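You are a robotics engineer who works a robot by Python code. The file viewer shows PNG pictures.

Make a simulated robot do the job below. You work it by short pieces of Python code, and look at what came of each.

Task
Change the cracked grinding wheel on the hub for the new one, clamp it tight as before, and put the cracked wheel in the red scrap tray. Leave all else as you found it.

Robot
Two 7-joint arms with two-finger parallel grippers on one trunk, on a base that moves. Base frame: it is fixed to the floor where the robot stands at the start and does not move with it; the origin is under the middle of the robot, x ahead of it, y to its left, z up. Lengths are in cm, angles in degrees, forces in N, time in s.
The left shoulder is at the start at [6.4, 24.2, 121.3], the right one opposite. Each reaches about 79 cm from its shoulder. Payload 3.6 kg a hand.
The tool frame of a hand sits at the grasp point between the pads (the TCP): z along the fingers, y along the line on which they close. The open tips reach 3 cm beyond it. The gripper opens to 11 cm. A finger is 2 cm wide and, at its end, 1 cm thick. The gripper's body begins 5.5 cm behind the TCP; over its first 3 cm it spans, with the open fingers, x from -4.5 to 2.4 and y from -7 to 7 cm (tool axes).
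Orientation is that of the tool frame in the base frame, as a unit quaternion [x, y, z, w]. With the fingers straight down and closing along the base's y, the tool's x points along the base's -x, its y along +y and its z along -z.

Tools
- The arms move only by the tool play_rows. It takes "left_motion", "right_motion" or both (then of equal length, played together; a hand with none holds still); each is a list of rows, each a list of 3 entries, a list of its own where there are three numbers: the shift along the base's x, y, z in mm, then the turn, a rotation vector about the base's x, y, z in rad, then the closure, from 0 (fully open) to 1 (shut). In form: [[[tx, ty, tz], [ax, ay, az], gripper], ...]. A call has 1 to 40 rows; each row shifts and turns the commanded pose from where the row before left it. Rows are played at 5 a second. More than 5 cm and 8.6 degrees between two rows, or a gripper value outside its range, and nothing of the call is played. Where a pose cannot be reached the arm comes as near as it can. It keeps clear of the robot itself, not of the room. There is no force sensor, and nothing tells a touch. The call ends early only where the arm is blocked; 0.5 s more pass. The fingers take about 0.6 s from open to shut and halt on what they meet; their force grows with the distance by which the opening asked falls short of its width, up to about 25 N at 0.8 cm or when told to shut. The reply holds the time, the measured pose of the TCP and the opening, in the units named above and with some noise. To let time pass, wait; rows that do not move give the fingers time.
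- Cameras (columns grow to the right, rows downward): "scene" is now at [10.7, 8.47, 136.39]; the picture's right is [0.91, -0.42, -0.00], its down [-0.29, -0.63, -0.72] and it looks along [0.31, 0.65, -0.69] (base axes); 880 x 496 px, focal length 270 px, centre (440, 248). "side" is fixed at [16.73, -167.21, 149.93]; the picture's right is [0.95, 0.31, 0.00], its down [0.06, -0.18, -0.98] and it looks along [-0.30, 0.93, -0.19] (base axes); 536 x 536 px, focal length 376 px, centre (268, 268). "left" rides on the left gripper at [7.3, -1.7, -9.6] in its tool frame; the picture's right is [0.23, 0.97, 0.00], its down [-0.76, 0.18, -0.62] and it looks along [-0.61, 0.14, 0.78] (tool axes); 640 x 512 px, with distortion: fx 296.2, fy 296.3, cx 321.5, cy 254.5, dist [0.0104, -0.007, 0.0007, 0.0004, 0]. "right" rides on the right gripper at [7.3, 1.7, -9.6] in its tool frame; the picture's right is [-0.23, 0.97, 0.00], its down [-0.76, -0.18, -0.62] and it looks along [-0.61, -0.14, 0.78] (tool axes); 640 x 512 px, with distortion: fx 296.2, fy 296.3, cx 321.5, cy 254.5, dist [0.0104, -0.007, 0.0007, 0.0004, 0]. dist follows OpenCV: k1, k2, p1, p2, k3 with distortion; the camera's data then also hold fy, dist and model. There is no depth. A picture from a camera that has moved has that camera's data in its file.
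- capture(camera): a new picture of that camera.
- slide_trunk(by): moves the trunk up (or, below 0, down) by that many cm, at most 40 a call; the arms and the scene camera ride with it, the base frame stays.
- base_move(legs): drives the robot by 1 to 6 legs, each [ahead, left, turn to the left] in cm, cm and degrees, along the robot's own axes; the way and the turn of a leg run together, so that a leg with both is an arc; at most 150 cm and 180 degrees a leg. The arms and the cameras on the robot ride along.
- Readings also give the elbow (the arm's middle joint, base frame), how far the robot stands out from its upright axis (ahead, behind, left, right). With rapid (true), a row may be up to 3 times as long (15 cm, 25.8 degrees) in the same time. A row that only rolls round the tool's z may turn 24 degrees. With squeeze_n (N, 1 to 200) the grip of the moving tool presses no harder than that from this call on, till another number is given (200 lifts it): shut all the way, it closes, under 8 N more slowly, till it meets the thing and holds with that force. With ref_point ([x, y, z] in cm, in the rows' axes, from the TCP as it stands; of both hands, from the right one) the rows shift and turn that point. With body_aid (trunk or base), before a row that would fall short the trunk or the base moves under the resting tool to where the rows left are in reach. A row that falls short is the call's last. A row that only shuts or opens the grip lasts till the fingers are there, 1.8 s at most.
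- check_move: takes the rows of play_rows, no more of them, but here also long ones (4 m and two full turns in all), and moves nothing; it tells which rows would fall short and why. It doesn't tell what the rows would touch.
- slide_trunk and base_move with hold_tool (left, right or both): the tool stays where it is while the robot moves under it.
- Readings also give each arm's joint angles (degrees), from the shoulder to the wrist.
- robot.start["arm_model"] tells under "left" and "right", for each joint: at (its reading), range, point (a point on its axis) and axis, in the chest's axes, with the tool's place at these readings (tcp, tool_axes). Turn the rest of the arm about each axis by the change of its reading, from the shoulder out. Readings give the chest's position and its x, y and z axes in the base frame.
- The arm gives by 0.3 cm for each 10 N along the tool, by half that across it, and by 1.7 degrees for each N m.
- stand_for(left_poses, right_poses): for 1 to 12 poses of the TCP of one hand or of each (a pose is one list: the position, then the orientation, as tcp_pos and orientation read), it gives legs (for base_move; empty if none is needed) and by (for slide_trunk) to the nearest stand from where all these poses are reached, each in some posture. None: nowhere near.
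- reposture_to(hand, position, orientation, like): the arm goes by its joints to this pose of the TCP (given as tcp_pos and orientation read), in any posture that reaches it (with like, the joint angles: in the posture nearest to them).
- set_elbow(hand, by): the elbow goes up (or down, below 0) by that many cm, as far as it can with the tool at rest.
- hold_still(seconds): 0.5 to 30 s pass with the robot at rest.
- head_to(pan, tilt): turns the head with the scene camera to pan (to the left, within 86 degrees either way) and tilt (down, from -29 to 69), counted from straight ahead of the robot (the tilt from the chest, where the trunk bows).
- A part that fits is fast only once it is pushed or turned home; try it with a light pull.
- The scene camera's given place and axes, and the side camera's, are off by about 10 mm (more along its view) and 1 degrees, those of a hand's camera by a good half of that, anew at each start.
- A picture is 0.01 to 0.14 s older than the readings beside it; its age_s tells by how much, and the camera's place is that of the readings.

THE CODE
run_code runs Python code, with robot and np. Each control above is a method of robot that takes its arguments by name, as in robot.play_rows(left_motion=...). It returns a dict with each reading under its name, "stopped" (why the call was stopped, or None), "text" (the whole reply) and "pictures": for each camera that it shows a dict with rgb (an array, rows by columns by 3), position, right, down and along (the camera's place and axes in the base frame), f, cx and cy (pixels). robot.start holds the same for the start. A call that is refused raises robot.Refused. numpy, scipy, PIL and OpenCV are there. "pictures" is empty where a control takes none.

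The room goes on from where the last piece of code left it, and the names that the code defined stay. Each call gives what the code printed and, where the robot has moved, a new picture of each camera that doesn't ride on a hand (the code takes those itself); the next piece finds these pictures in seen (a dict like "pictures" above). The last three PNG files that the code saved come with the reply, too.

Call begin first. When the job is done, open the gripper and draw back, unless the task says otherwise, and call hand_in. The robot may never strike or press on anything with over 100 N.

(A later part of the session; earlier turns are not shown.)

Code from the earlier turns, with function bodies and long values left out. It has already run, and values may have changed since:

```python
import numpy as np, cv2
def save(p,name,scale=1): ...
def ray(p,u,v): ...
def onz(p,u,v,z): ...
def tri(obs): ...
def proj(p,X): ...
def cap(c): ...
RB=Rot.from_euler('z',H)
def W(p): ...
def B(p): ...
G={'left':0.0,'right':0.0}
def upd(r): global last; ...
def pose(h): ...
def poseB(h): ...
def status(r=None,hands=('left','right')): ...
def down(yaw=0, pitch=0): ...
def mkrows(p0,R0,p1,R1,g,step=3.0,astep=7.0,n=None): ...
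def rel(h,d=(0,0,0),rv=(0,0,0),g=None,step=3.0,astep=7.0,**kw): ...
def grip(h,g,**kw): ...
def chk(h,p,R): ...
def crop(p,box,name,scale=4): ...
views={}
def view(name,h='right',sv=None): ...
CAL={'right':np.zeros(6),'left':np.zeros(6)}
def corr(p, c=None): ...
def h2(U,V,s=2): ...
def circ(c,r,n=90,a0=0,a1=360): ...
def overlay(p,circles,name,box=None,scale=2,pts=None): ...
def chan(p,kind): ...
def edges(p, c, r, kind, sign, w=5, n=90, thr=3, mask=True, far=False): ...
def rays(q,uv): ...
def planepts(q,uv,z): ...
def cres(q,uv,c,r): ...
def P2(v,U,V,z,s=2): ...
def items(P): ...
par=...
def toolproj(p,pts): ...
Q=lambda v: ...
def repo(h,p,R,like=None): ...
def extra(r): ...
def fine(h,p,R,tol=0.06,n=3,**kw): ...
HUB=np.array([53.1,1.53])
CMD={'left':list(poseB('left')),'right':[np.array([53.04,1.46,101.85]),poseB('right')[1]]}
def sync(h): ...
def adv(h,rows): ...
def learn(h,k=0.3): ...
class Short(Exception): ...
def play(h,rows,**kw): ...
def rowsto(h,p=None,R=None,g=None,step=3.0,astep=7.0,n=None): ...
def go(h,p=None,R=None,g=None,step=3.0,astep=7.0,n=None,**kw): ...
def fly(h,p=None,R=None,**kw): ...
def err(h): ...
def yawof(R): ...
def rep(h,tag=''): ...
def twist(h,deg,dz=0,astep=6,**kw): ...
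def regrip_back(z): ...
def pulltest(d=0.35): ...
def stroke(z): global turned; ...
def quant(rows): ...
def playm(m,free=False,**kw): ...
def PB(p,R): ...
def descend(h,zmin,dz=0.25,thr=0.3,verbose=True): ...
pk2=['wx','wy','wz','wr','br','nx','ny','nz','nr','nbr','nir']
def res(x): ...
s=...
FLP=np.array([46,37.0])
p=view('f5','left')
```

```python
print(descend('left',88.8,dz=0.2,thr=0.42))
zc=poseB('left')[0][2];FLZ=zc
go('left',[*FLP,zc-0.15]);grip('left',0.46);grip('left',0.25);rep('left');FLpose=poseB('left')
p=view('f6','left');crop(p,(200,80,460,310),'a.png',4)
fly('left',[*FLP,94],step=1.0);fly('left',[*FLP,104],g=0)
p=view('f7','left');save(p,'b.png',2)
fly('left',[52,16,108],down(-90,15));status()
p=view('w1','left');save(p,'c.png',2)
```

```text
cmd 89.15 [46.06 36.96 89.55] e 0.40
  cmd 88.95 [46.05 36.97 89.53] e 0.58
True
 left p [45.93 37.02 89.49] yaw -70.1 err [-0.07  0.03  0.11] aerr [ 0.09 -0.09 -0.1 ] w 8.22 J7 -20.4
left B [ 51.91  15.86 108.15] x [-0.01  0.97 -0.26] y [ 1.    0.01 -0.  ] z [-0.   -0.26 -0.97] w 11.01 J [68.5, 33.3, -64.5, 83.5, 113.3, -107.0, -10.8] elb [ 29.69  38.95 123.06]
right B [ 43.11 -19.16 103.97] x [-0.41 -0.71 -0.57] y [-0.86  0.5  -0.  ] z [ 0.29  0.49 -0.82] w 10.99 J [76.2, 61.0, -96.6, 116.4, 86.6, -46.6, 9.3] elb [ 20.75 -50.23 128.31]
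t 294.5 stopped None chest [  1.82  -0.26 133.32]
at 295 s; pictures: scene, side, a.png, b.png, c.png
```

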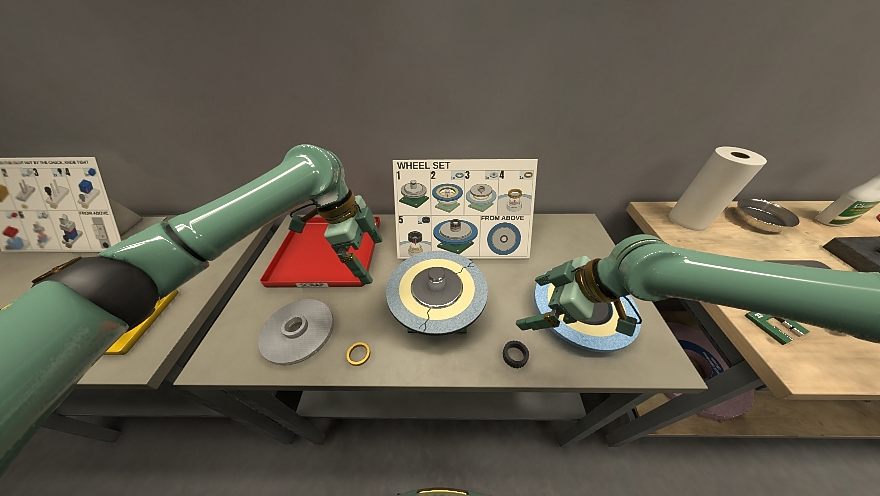

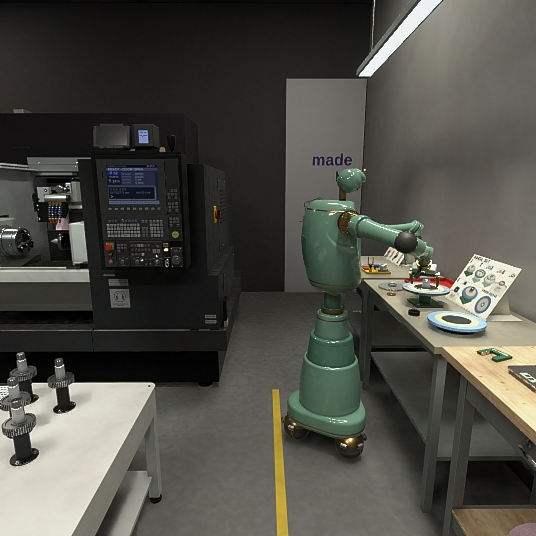

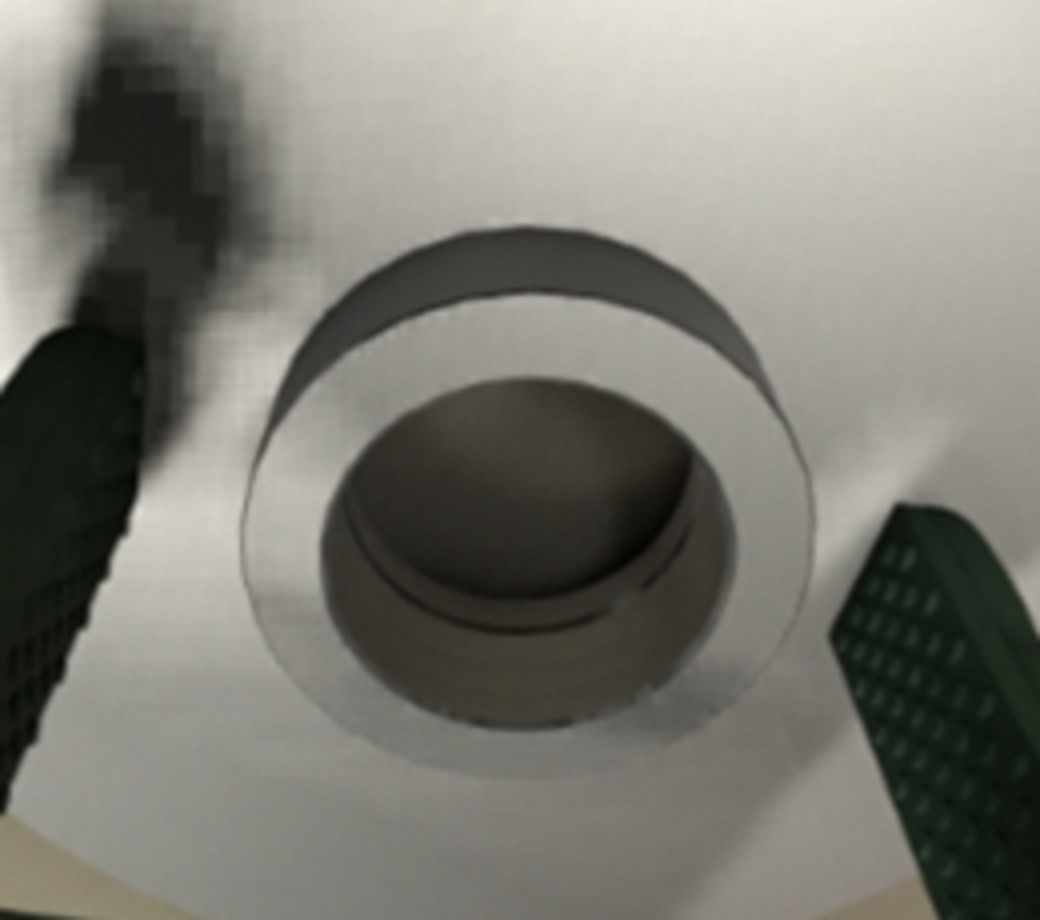

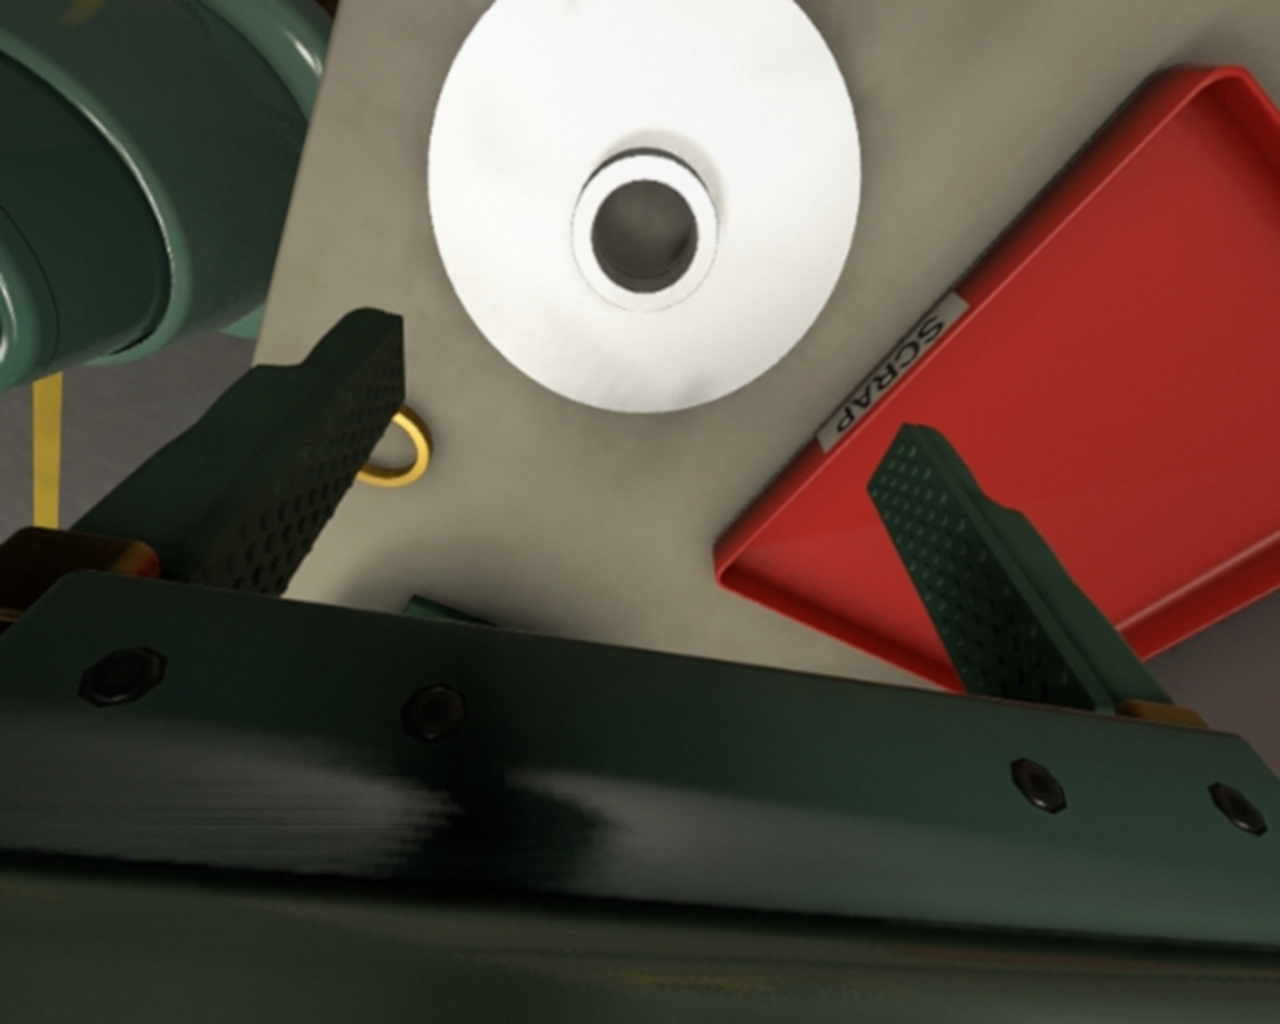

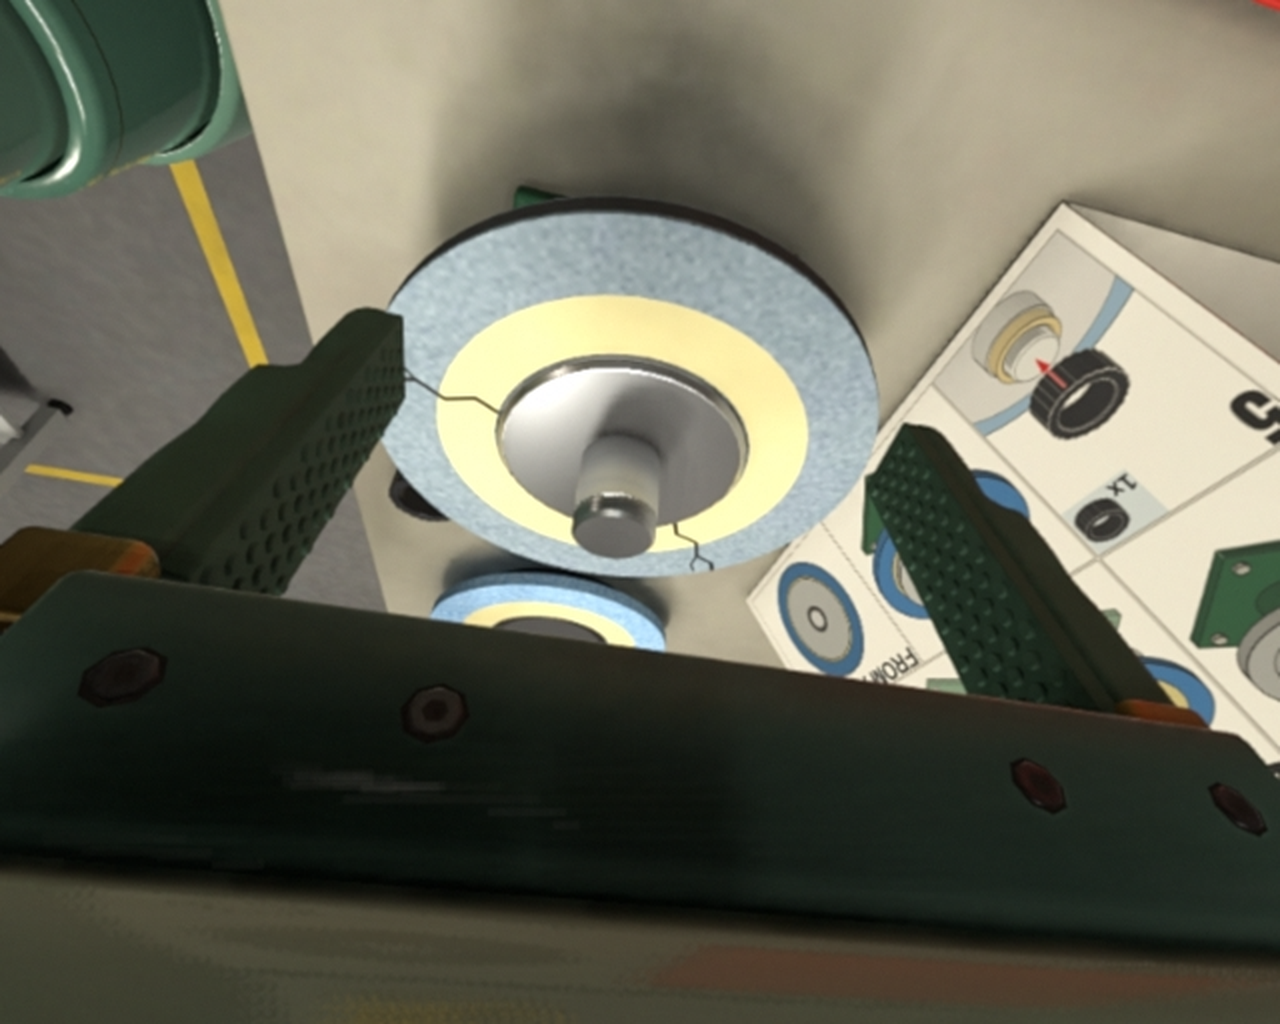

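```python
RW=12.45
def holdposes(c,zb,yaw=0,tilt=12,s=0.5,gap=0.0,half=5.5):
    # c: wheel centre, zb: wheel underside; gap>0 clear of rim, <0 interference per hand
    th=np.radians(tilt)
    d=np.sqrt(RW**2-half**2)+(3-s)*np.sin(th)+0.93*np.cos(th)+gap
    z=zb+(3-s)*np.cos(th)-0.93*np.sin(th)
    v=np.array([-np.sin(np.radians(yaw)),np.cos(np.radians(yaw))])
    return {'left':(np.array([*(np.array(c)+d*v),z]),down(-90+yaw,tilt)),'right':(np.array([*(np.array(c)-d*v),z]),down(90+yaw,tilt))}
# tray from several views
Q=lambda v:corr(views[v])
print('near-right rim corner',tri([(Q('l2'),*h2(397,221)),(Q('l1'),*h2(503,360)),(Q('f7'),*h2(719,578)),(Q('ls1'),*h2(1153,130))]))
print('near-left rim corner',tri([(Q('l2'),*h2(918,143)),(Q('f7'),*h2(1240,68))]))
for z in [87.5]:
    print([P2('l2',U,V,z) for U,V in [(392,218),(922,139),(868,544),(522,580),(640,181),(900,330),(700,560),(455,390)]])
for tl in [12,20]:
  for U in [74.5,73.3]:
    ps=[holdposes(HUB,93.45,0,tl),holdposes(HUB,102,0,tl),holdposes([U,37.5],102,0,tl),holdposes([U,37.5],86,0,tl)]
    r=robot.stand_for(left_poses=[PB(*p['left']) for p in ps],right_poses=[PB(*p['right']) for p in ps]);print(tl,U,r['text'])
```

```text
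near-right rim corner (array([60.24, 23.21, 87.64]), [0.17, 0.07, 0.26, 0.35])
near-left rim corner (array([59.46, 52.25, 88.59]), [0.13, 0.13])
[array([59.91, 22.94, 87.5 ]), array([59.48, 52.72, 87.5 ]), array([89.01, 53.33, 87.5 ]), array([89.75, 23.21, 87.5 ]), array([59.69, 37.41, 87.5 ]), array([70.2 , 53.17, 87.5 ]), array([89.19, 39.1 , 87.5 ]), array([70.96, 23.12, 87.5 ])]
12 74.5 legs: None
by: None
12 73.3 legs: None
by: None
20 74.5 legs: [[7.5, 37.5, 0.0]]
by: -30.0
20 73.3 legs: [[7.5, 30.0, 0.0]]
by: -30.0
at 295 s; pictures: scene, side
```

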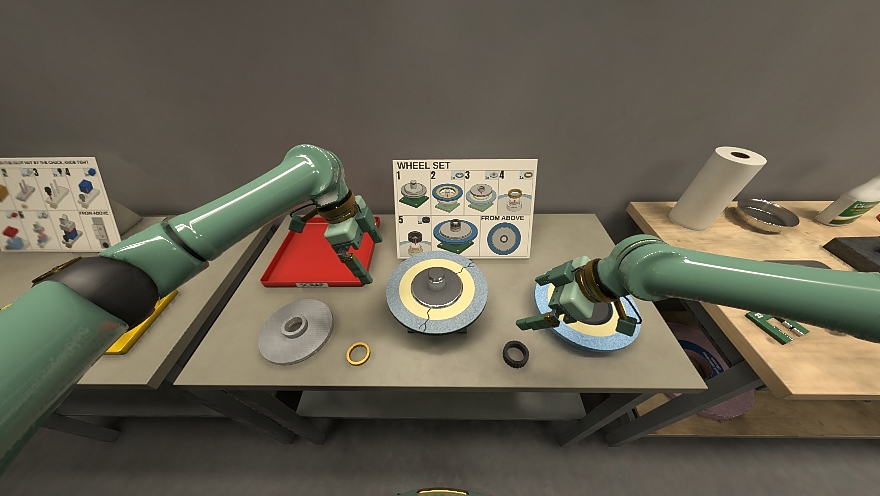

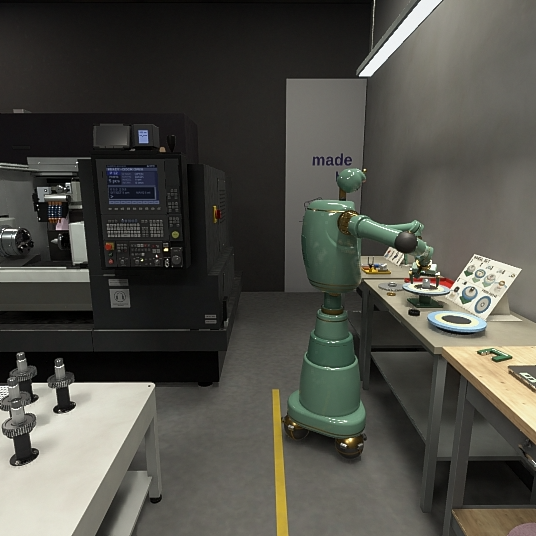

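```python
def both(T,step=2.5,astep=6,n=None,g=None,free=False,**kw):
    if n is None: n=max(len(rowsto(h,*T[h],step=step,astep=astep)) for h in T)
    return playm({h:rowsto(h,*T[h],g=g,n=n) for h in T},free=free,**kw)
def bm(legs,**kw):
    r=upd(robot.base_move(legs=legs,**kw));extra(r);print('base',B([*r['robot x, y, heading'][:2],0])[:2],r['robot x, y, heading'][2],r['stopped'],r['stands out']);return r
def tr(by,**kw):
    r=upd(robot.slide_trunk(by=by,**kw));extra(r);print('chest',B(r['chest position']),np.array(r['chest axes'])[0],r['trunk travel left (down, up)'],r['stopped']);return r
sync('right')
both({'left':([48,16,124],down(-90,20)),'right':([48,-16,124],down(90,20))},free=True);status()
bm([[3,33,0]]);tr(-15);sync('left');sync('right');status()
D=cap('side');crop(D,(290,150,536,460),'a.png',4)
```

```text
left B [ 47.81  16.01 123.93] x [-0.    0.94 -0.34] y [1. 0. 0.] z [ 0.   -0.34 -0.94] w 11.01 J [85.9, 40.9, -64.8, 95.5, 137.1, -116.1, 4.5] elb [ 28.94  42.32 131.66]
right B [ 47.94 -15.88 124.2 ] x [-0.   -0.94 -0.34] y [-1. -0.  0.] z [-0.    0.34 -0.94] w 10.99 J [105.0, 42.2, -91.9, 94.4, 140.8, -95.7, -9.2] elb [ 28.23 -43.35 138.65]
t 297.3 stopped None chest [  1.86  -0.31 133.56]
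base [ 2.93 32.83] 17.7 None [55.0, 30.4, 50.1, 49.7]
chest [  8.42  32.61 118.57] [ 0.94  0.3  -0.15] [-29.8, 46.5] None
left B [ 50.87  48.88 108.92] x [-0.    0.94 -0.34] y [1. 0. 0.] z [ 0.   -0.34 -0.94] w 11.01 J [96.6, 46.6, -71.7, 105.1, 137.9, -108.4, 5.4] elb [ 34.12  77.68 118.78]
right B [ 50.94  17.06 109.  ] x [-0.   -0.94 -0.34] y [-1.  0. -0.] z [ 0.    0.34 -0.94] w 10.99 J [101.6, 45.8, -78.2, 104.1, 138.3, -103.6, 2.4] elb [ 34.07 -12.16 120.46]
t 302.2 stopped None chest [  8.42  32.61 118.57]
at 302 s; pictures: scene, side, a.png
```

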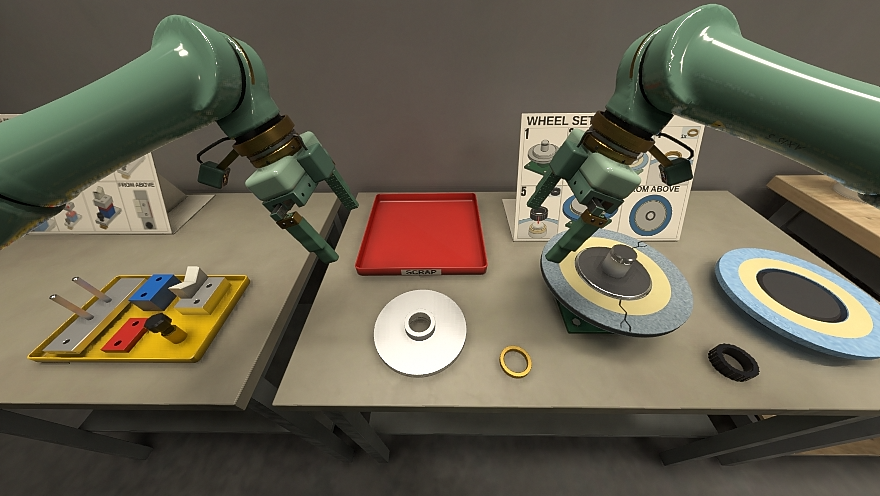

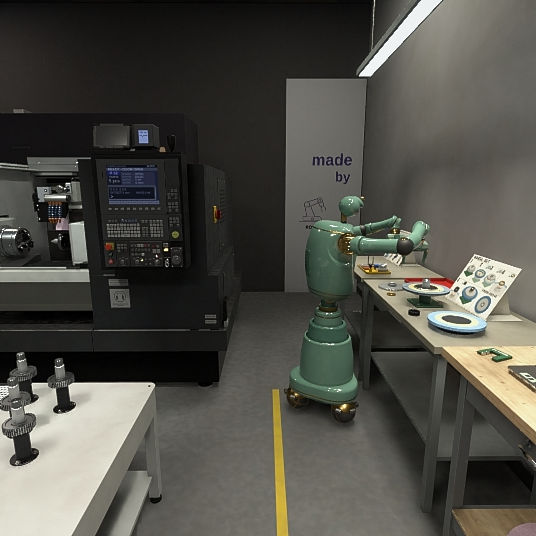

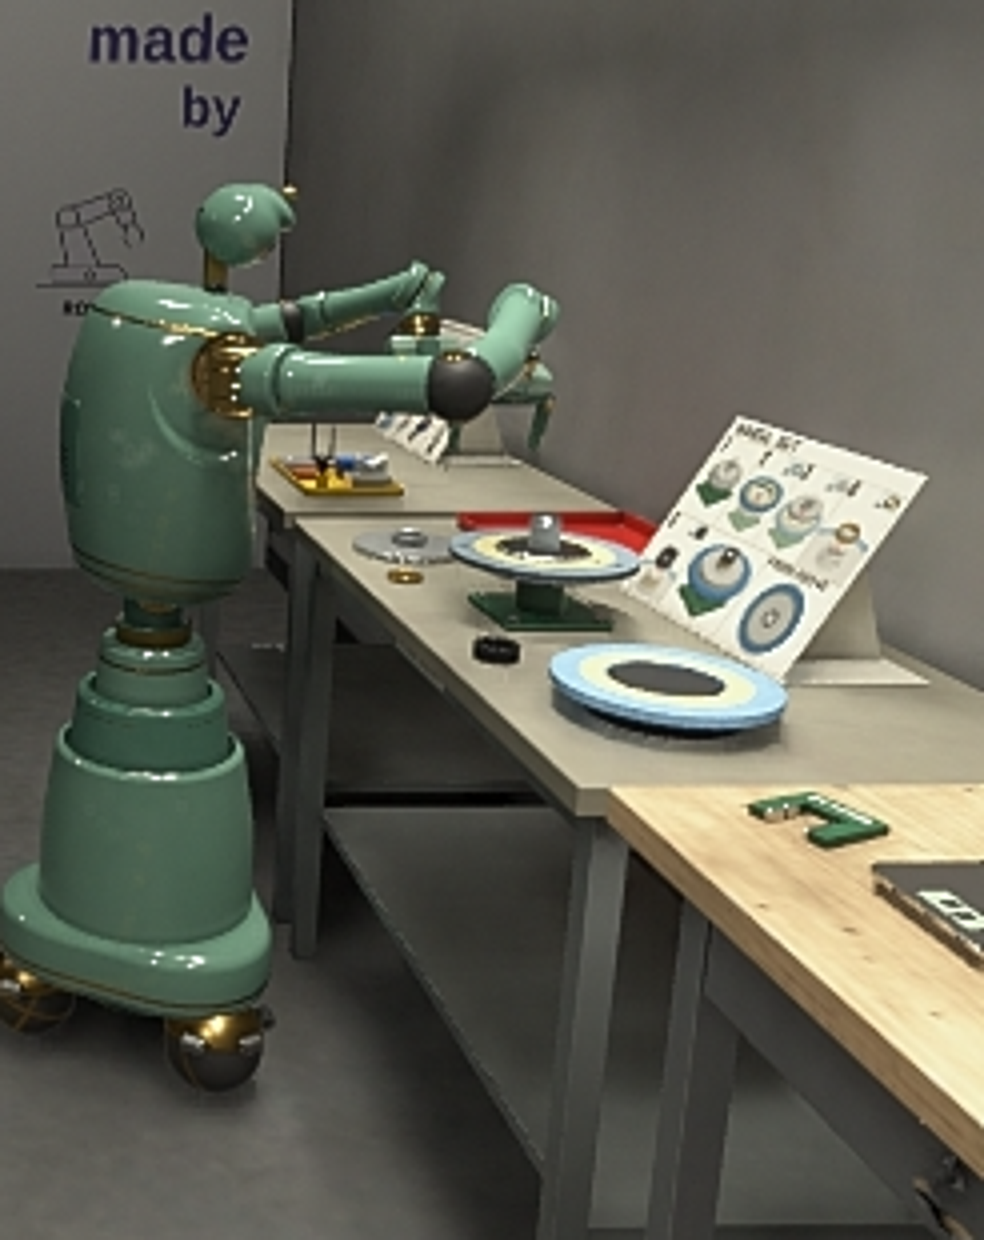

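```python
tr(-11,hold_tool='both');sync('left');sync('right');status()
r=upd(robot.head_to(pan=0,tilt=69));S=r['pictures']['scene'] if r['pictures'] else cap('scene');save(S,'a.png',1.5)
D=cap('side');crop(D,(290,150,536,460),'b.png',4)
```

```text
chest [ 12.56  32.72 107.71] [ 0.92  0.29 -0.26] [-18.8, 57.5] None
left B [ 50.86  49.   109.07] x [-0.    0.94 -0.34] y [1. 0. 0.] z [ 0.   -0.34 -0.94] w 11.01 J [119.6, 46.5, -71.5, 105.0, 157.1, -118.8, 17.1] elb [ 37.09  77.67 114.15]
right B [ 50.94  17.04 109.17] x [-0.   -0.94 -0.34] y [-1.  0.  0.] z [-0.    0.34 -0.94] w 10.99 J [123.6, 45.6, -76.7, 103.9, 156.9, -114.8, 13.7] elb [ 37.   -12.04 115.51]
t 304.5 stopped None chest [ 12.56  32.72 107.71]
at 306 s; pictures: scene, side, a.png, b.png
```

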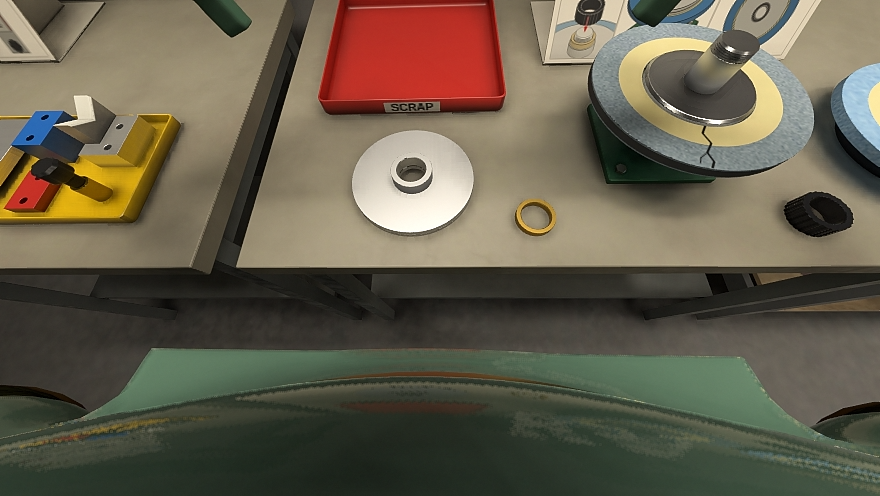

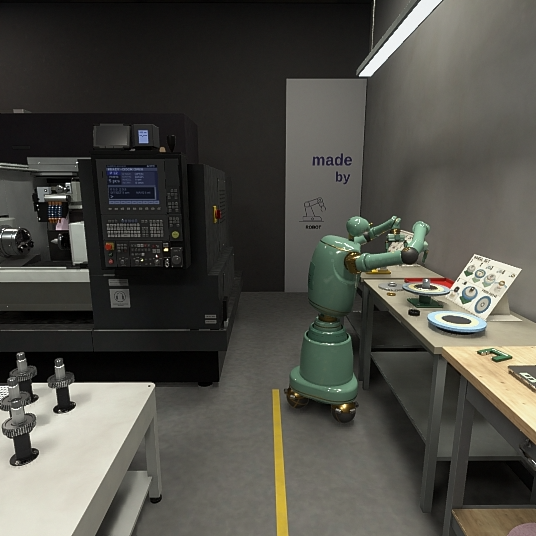

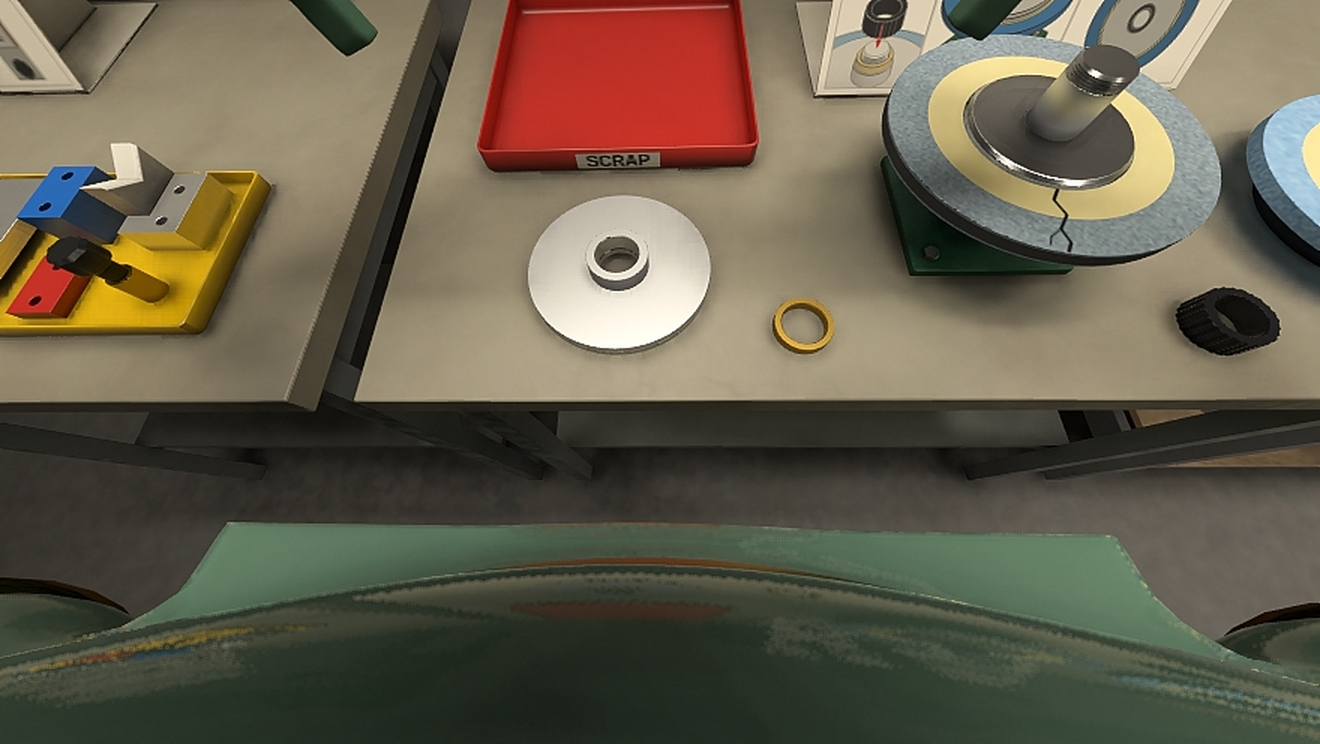

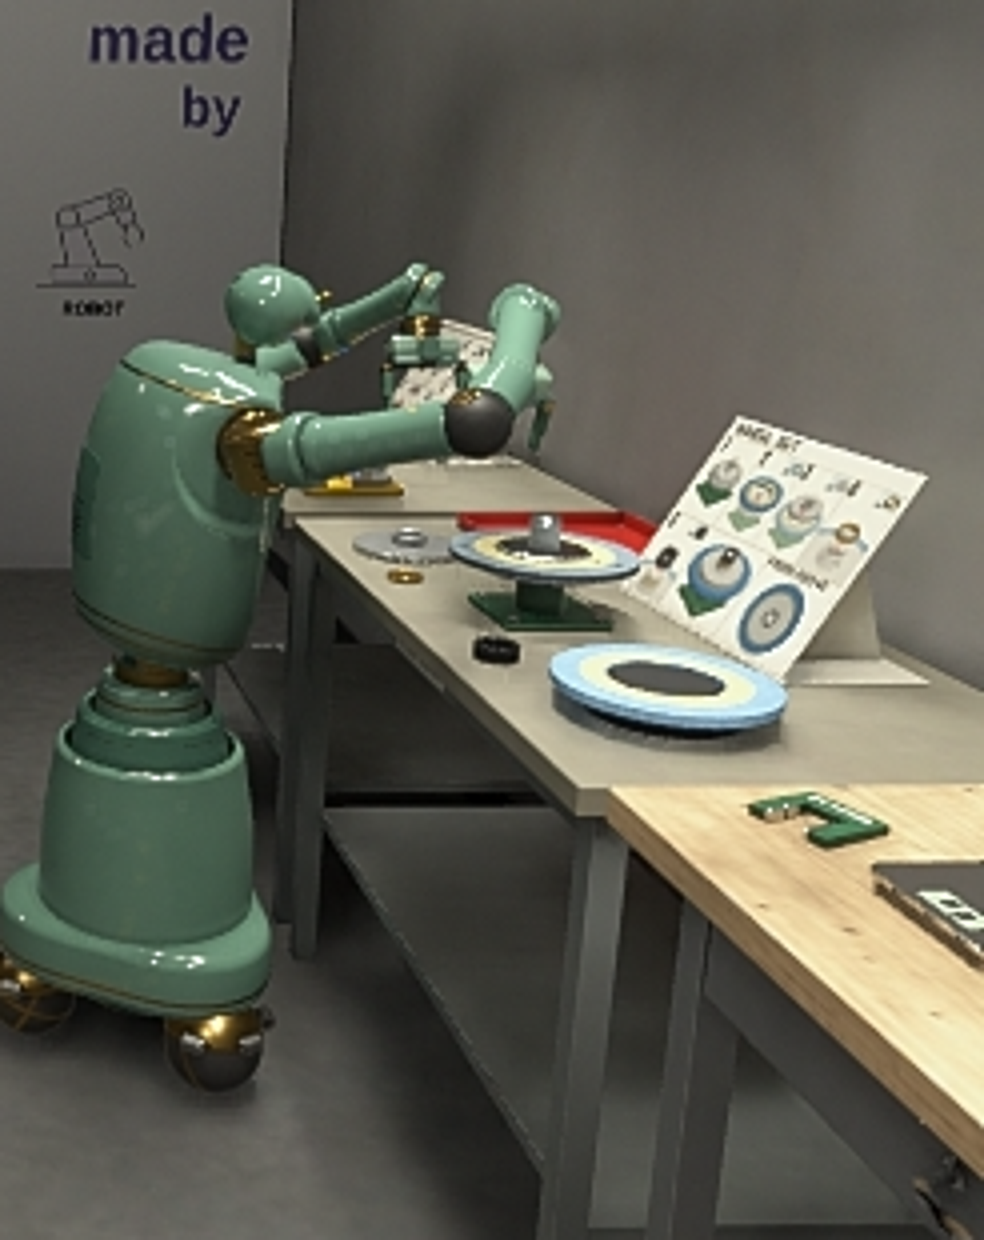

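```python
q=corr(S);print(q['position'])
for z in [105,95,85]: print('chest edge',planepts(q,[(440,349)],z))
print('bench edge',planepts(q,[(440,267)],85),'leg foot',planepts(q,[(394,318),(645,318)],0),'shelf',planepts(q,[(500,298)],20))
q=corr(D)
print('wheel',planepts(q,[(290+214/4,150+1090/4)],0),planepts(q,[(290+25/4,150+1030/4)],0),'leg',planepts(q,[(290+305/4,150+955/4)],0))
for z in [18,22]:print('plate front',planepts(q,[(290+271/4,150+950/4)],z),'shelf',planepts(q,[(290+325/4,150+810/4),(290+540/4,150+1180/4)],z))
```

```text
[ 22.49  32.65 118.7 ]
chest edge [[ 22.63  32.65 105.  ]]
chest edge [[22.74 32.65 95.  ]]
chest edge [[22.84 32.65 85.  ]]
bench edge [[32.86 32.62 85.  ]] leg foot [[ 36.21  52.35   0.  ]
 [ 35.94 -55.36   0.  ]] shelf [[40.94 10.62 20.  ]]
wheel [[14.81 21.88  0.  ]] [[-15.41  39.79   0.  ]] leg [[41.31 66.1   0.  ]]
plate front [[26.63 35.35 18.  ]] shelf [[ 51.72  93.83  18.  ]
 [ 48.4  -25.37  18.  ]]
plate front [[24.75 28.09 22.  ]] shelf [[ 49.07  84.79  22.  ]
 [ 45.85 -30.79  22.  ]]
at 306 s; pictures: none, as the robot has not moved
```

```python
bm([[6.5,0,0]]);sync('left');sync('right');status()
r=upd(robot.head_to(pan=0,tilt=35))
def chkpath(Ts,step=4,astep=8):
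    m={h:[] for h in ('left','right')}
    cur={h:CMD[h] for h in m};marks=[]
    for T in Ts:
        n=max(len(mkrows(W(cur[h][0]),RB*cur[h][1],W(T[h][0]),RB*T[h][1],0,step,astep)) for h in m)
        for h in m:
            m[h]+=mkrows(W(cur[h][0]),RB*cur[h][1],W(T[h][0]),RB*T[h][1],G[h],n=n);cur[h]=T[h]
        marks.append(len(m['left']))
    print(marks,robot.check_move(left_motion=m['left'][:40],right_motion=m['right'][:40])['text'])
for tl in [12]:
    chkpath([holdposes(HUB,103,0,tl),holdposes(HUB,93.45,0,tl),holdposes(HUB,102,0,tl),holdposes([57,37.5],102,0,tl),holdposes([74,37.5],93,0,tl),holdposes([74,37.5],86,0,tl)])
```

```text
base [ 9.56 32.87] 17.6 None [55.0, 30.7, 52.2, 51.5]
left B [ 57.28  48.91 109.  ] x [-0.    0.94 -0.34] y [1. 0. 0.] z [ 0.   -0.34 -0.94] w 11.01 J [119.5, 46.5, -71.5, 104.9, 157.1, -118.8, 17.1] elb [ 43.52  77.43 113.92]
right B [ 57.48  17.03 109.13] x [-0.   -0.94 -0.34] y [-1.  0.  0.] z [-0.    0.34 -0.94] w 10.99 J [123.5, 45.6, -76.7, 103.9, 156.9, -114.8, 13.7] elb [ 43.37 -11.87 115.52]
t 307.5 stopped None chest [ 19.03  32.73 107.71]
[9, 12, 15, 25, 30, 32] every row is in reach
at 309 s; pictures: scene, side
```

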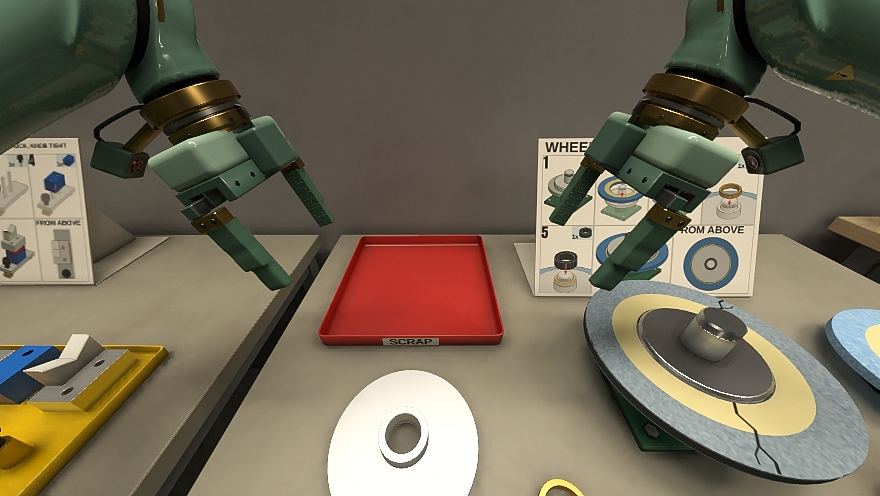

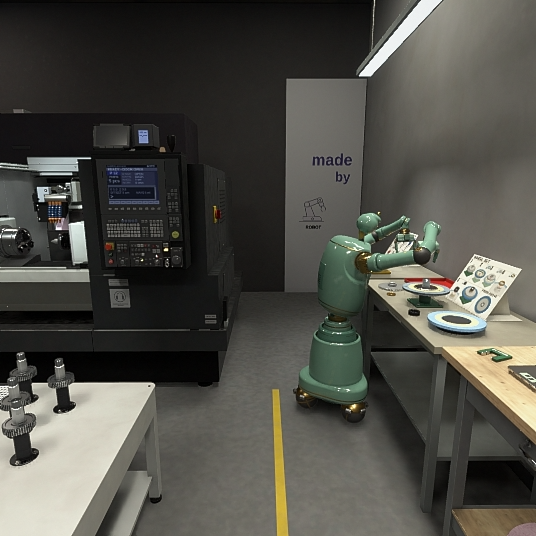

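```python
TRAY=np.array([73.7,38.1]);TY=-4
both(holdposes([58,38],100,TY),free=True);status()
both(holdposes([69,38],94,TY),free=True);status()
both(holdposes(TRAY,90,TY),step=1.5,free=True);status()
p=view('tr1','right',sv='a.png');p=view('tr1l','left',sv='b.png')
S=cap('scene');crop(S,(270,110,620,380),'c.png',3.5)
```

```text
left B [ 59.04  50.55 102.16] x [ 0.07  0.98 -0.21] y [ 1.   -0.07 -0.  ] z [-0.02 -0.21 -0.98] w 11.01 J [112.8, 46.5, -74.6, 106.5, 149.3, -121.0, 11.8] elb [ 44.25  77.45 111.01]
right B [ 57.01  25.41 102.14] x [-0.06 -0.98 -0.2 ] y [-1.    0.07  0.  ] z [ 0.01  0.2  -0.98] w 10.99 J [120.4, 31.4, -83.2, 106.8, 142.8, -107.2, 25.7] elb [ 47.51  -5.44 114.9 ]
t 310.4 stopped None chest [ 19.03  32.72 107.71]
left B [69.94 50.51 96.1 ] x [ 0.07  0.98 -0.21] y [ 1.   -0.07 -0.  ] z [-0.02 -0.21 -0.98] w 11.01 J [103.4, 34.4, -72.7, 79.9, 136.1, -120.6, -5.8] elb [ 48.16  71.88 106.96]
right B [68.07 25.38 96.28] x [-0.06 -0.98 -0.21] y [-1.    0.07 -0.  ] z [ 0.01  0.21 -0.98] w 10.99 J [109.7, 23.2, -82.7, 81.6, 132.8, -108.1, 7.6] elb [ 50.42  -1.3  109.78]
t 312.7 stopped None chest [ 19.07  32.73 107.7 ]
left B [74.6  50.69 92.32] x [ 0.07  0.98 -0.2 ] y [ 1.   -0.07  0.  ] z [-0.01 -0.2  -0.98] w 11.01 J [99.4, 26.8, -70.7, 63.7, 127.9, -118.6, -17.4] elb [ 50.02  68.41 105.14]
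right B [72.82 25.53 92.24] x [-0.06 -0.98 -0.21] y [-1.    0.06 -0.  ] z [ 0.01  0.21 -0.98] w 10.99 J [104.7, 16.9, -81.4, 66.1, 127.2, -106.7, -3.2] elb [ 51.44   2.05 107.46]
t 314.3 stopped None chest [ 19.03  32.73 107.71]
at 315 s; pictures: scene, side, a.png, b.png, c.png
```

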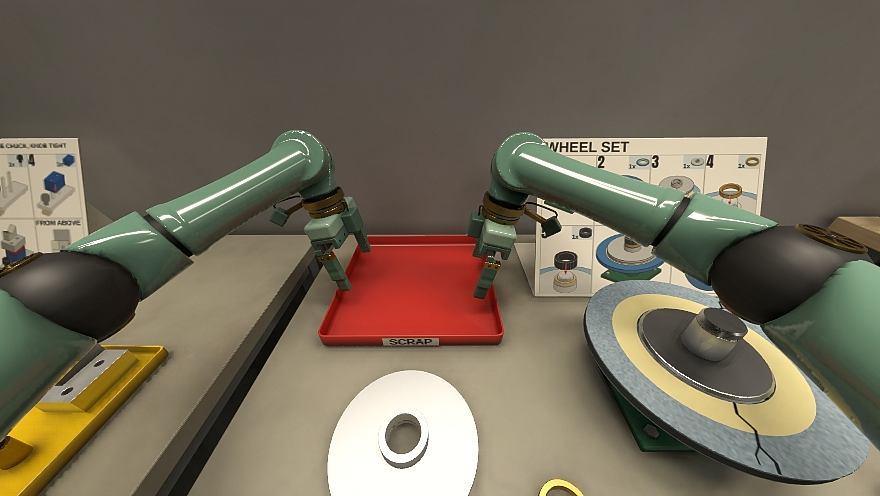

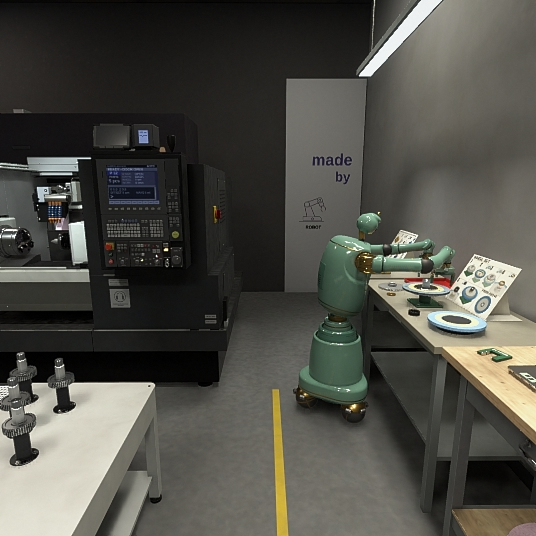

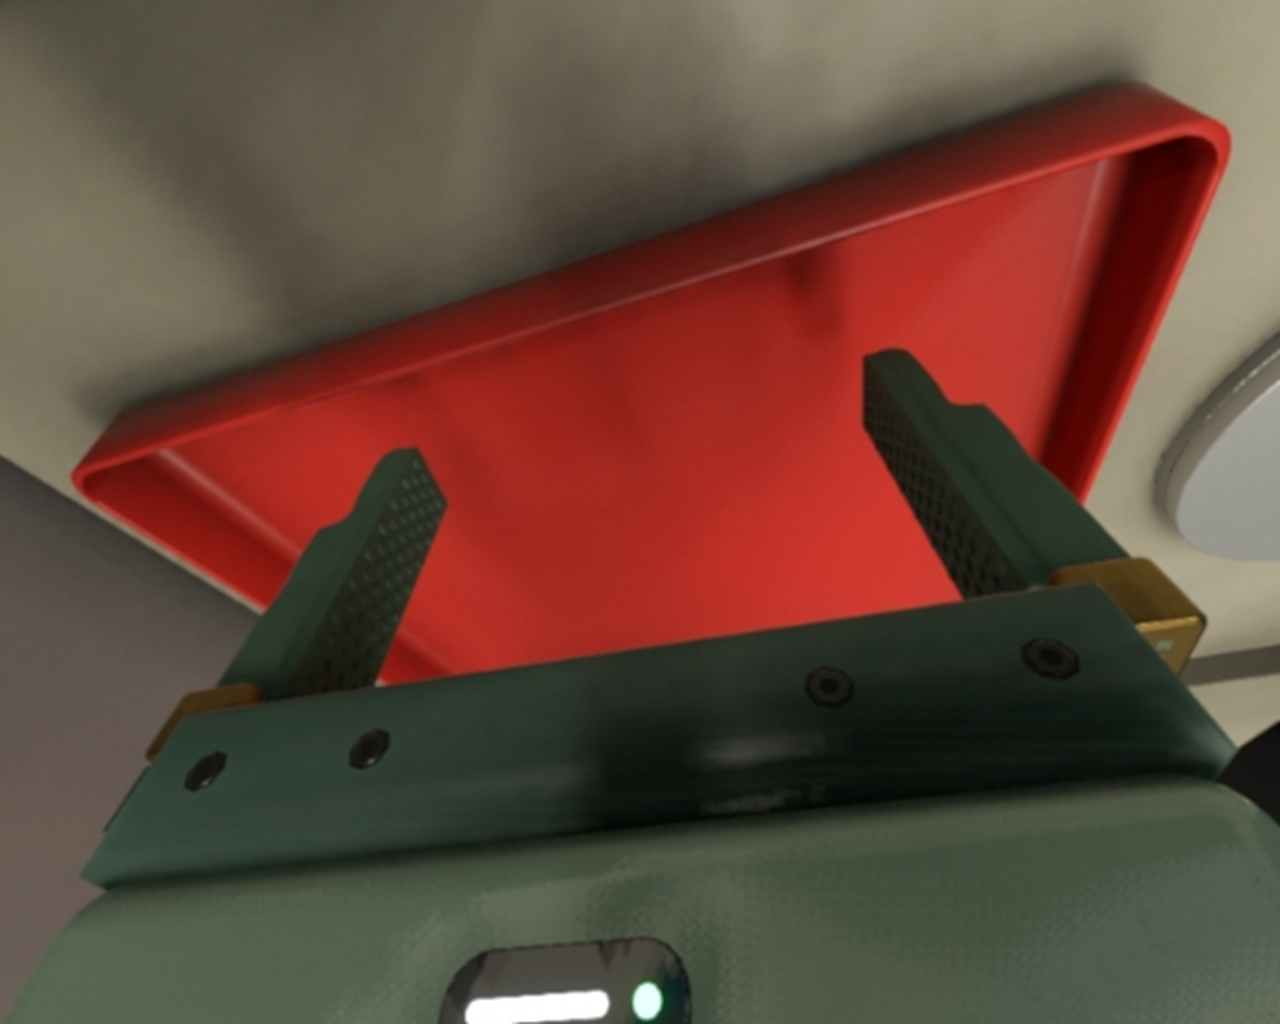

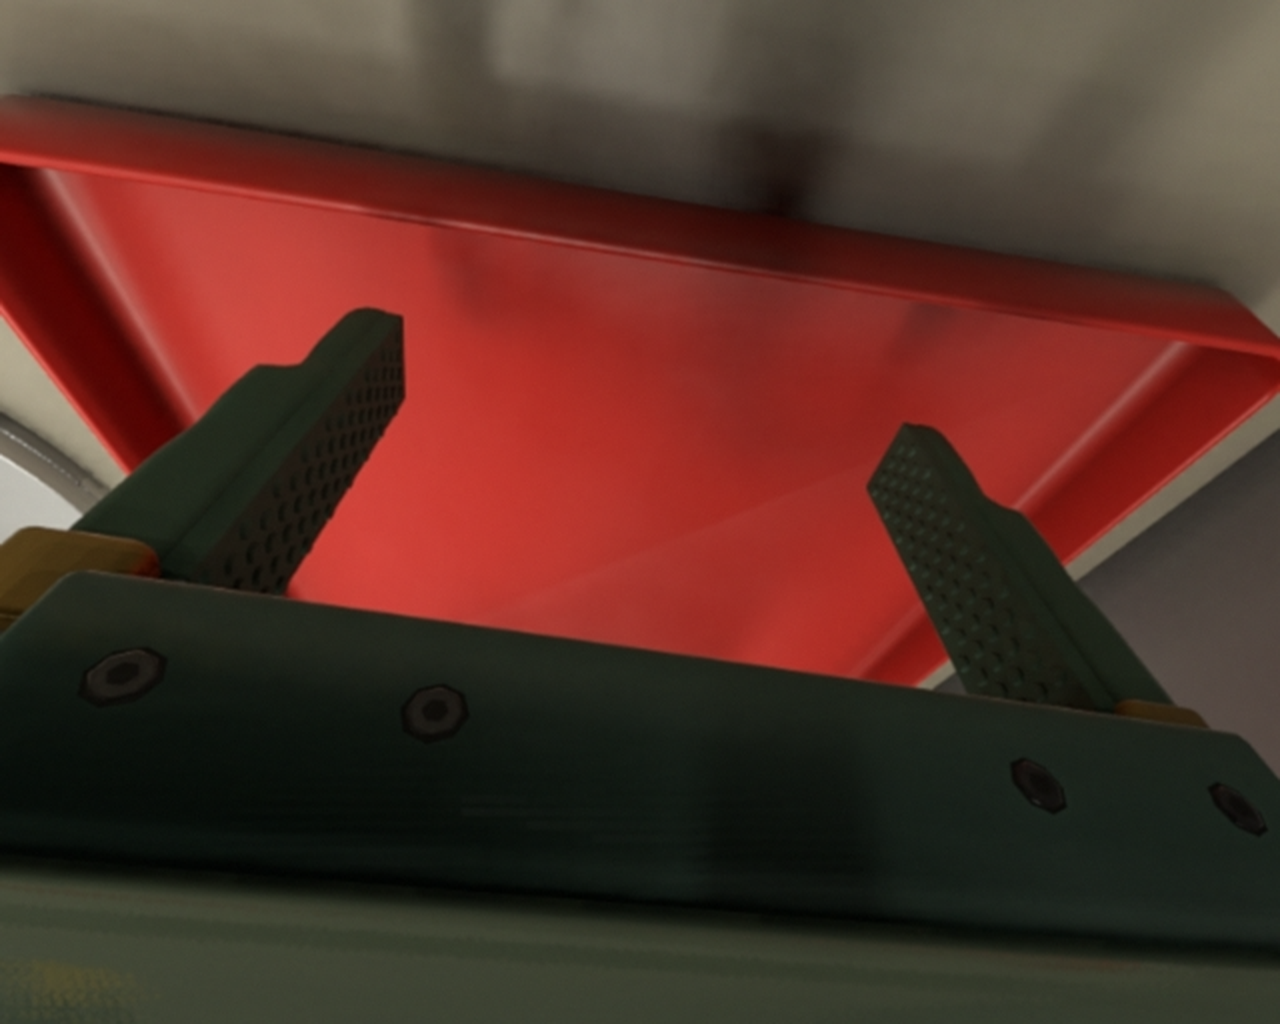

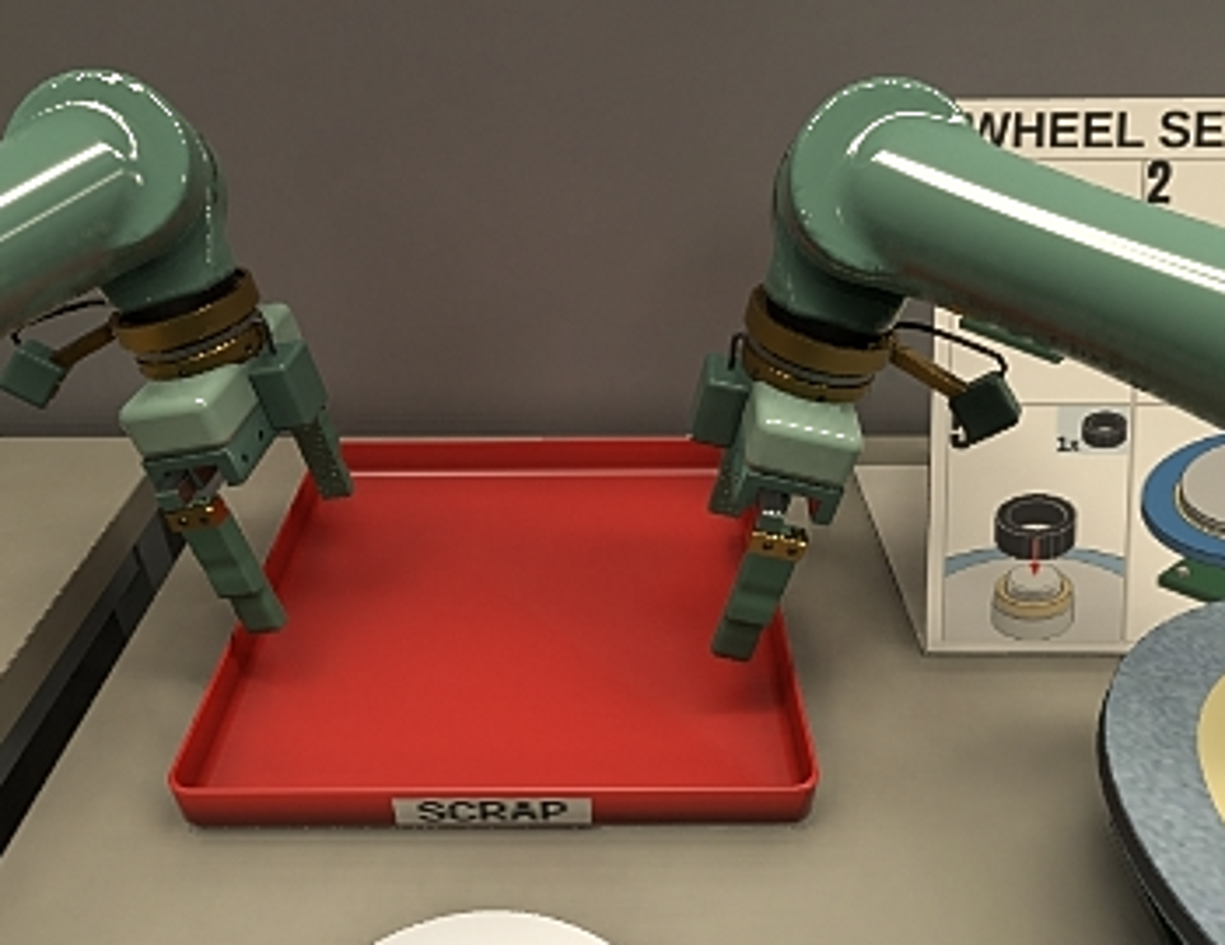

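```python
tr(6,hold_tool='both');sync('left');sync('right');status()
r=upd(robot.set_elbow(hand='right',by=4));extra(r);sync('right');status(hands=['right'])
pts={'near':[('tr1',1087,500),('tr1',1200,232),('tr1l',0,314),('tr1l',126,470),('l2',520,200),('l2',800,153)],
'far':[('tr1',262,612),('tr1',95,503),('tr1l',1270,399),('tr1l',1068,567),('l2',700,562)],
'right':[('l2',455,390),('l2',500,515),('f7',850,645),('ls1',1210,280),('l1',494,480)],
'left':[('l2',900,330),('l2',912,230),('l1',830,580)]}
for z in [87.5,88]:
    for k,L in pts.items(): print(z,k,[P2(v,U,V,z)[:2] for v,U,V in L])
print('bottom right',[P2('tr1',U,V,85)[:2] for U,V in [(1000,119),(600,254),(200,386)]],'bottom left',[P2('tr1l',U,V,85)[:2] for U,V in [(100,104),(600,185),(1150,276)]])
print('rim right',[P2('tr1',U,V,87.7)[:2] for U,V in [(1100,160),(700,285),(200,437)]],'rim left',[P2('tr1l',U,V,87.7)[:2] for U,V in [(100,177),(600,254),(1150,339)]])
```

```text
chest [ 16.7   32.63 113.43] [ 0.93  0.3  -0.2 ] [-25.1, 51.2] None
left B [74.6  50.64 92.31] x [ 0.07  0.98 -0.2 ] y [ 1.   -0.07  0.  ] z [-0.01 -0.2  -0.98] w 11.01 J [90.5, 22.0, -69.6, 53.3, 119.1, -111.7, -28.1] elb [ 48.34  65.71 108.28]
right B [72.87 25.46 92.26] x [-0.06 -0.98 -0.21] y [-1.    0.07 -0.  ] z [ 0.01  0.21 -0.98] w 10.99 J [95.3, 13.0, -82.0, 56.4, 120.6, -100.6, -12.7] elb [ 49.25   4.03 110.37]
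t 316.9 stopped None chest [ 16.7   32.63 113.43]
right B [72.84 25.46 92.26] x [-0.06 -0.98 -0.21] y [-1.    0.07 -0.  ] z [ 0.01  0.21 -0.98] w 10.99 J [102.6, 12.7, -98.9, 55.9, 130.7, -89.5, -18.7] elb [ 49.52   4.12 114.15]
t 318.0 stopped None chest [ 16.59  32.68 113.79]
87.5 near [array([59.43, 35.56]), array([59.65, 25.76]), array([59.03, 48.39]), array([59.31, 42.96]), array([59.85, 30.52]), array([59.37, 46.23])]
87.5 far [array([89.86, 31.84]), array([89.67, 24.93]), array([89.55, 51.71]), array([89.75, 44.41]), array([89.43, 39.09])]
87.5 right [array([70.96, 23.12]), array([82.24, 23.25]), array([71.54, 23.16]), array([70.64, 23.  ]), array([70.29, 23.38])]
87.5 left [array([70.2 , 53.17]), array([64.09, 52.94]), array([74.59, 53.09])]
88 near [array([59.88, 34.79]), array([60.09, 25.38]), array([59.63, 48.82]), array([59.9 , 43.61]), array([59.76, 30.62]), array([59.29, 46.12])]
88 far [array([89.09, 31.21]), array([88.9 , 24.58]), array([88.89, 52.  ]), array([89.08, 45.  ]), array([88.95, 39.07])]
88 right [array([70.72, 23.32]), array([81.85, 23.45]), array([70.97, 23.54]), array([69.87, 23.05]), array([69.91, 23.45])]
88 left [array([69.97, 52.97]), array([63.95, 52.74]), array([74.14, 52.75])]
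bottom right [array([63.23, 23.17]), array([72.94, 23.41]), array([85.79, 23.65])] bottom left [array([61.88, 52.54]), array([72.82, 52.76]), array([86.58, 53.  ])]
rim right [array([62.46, 23.29]), array([70.6 , 23.46]), array([84.42, 23.65])] rim left [array([63.38, 52.32]), array([73.09, 52.52]), array([85.3 , 52.76])]
at 318 s; pictures: scene, side
```

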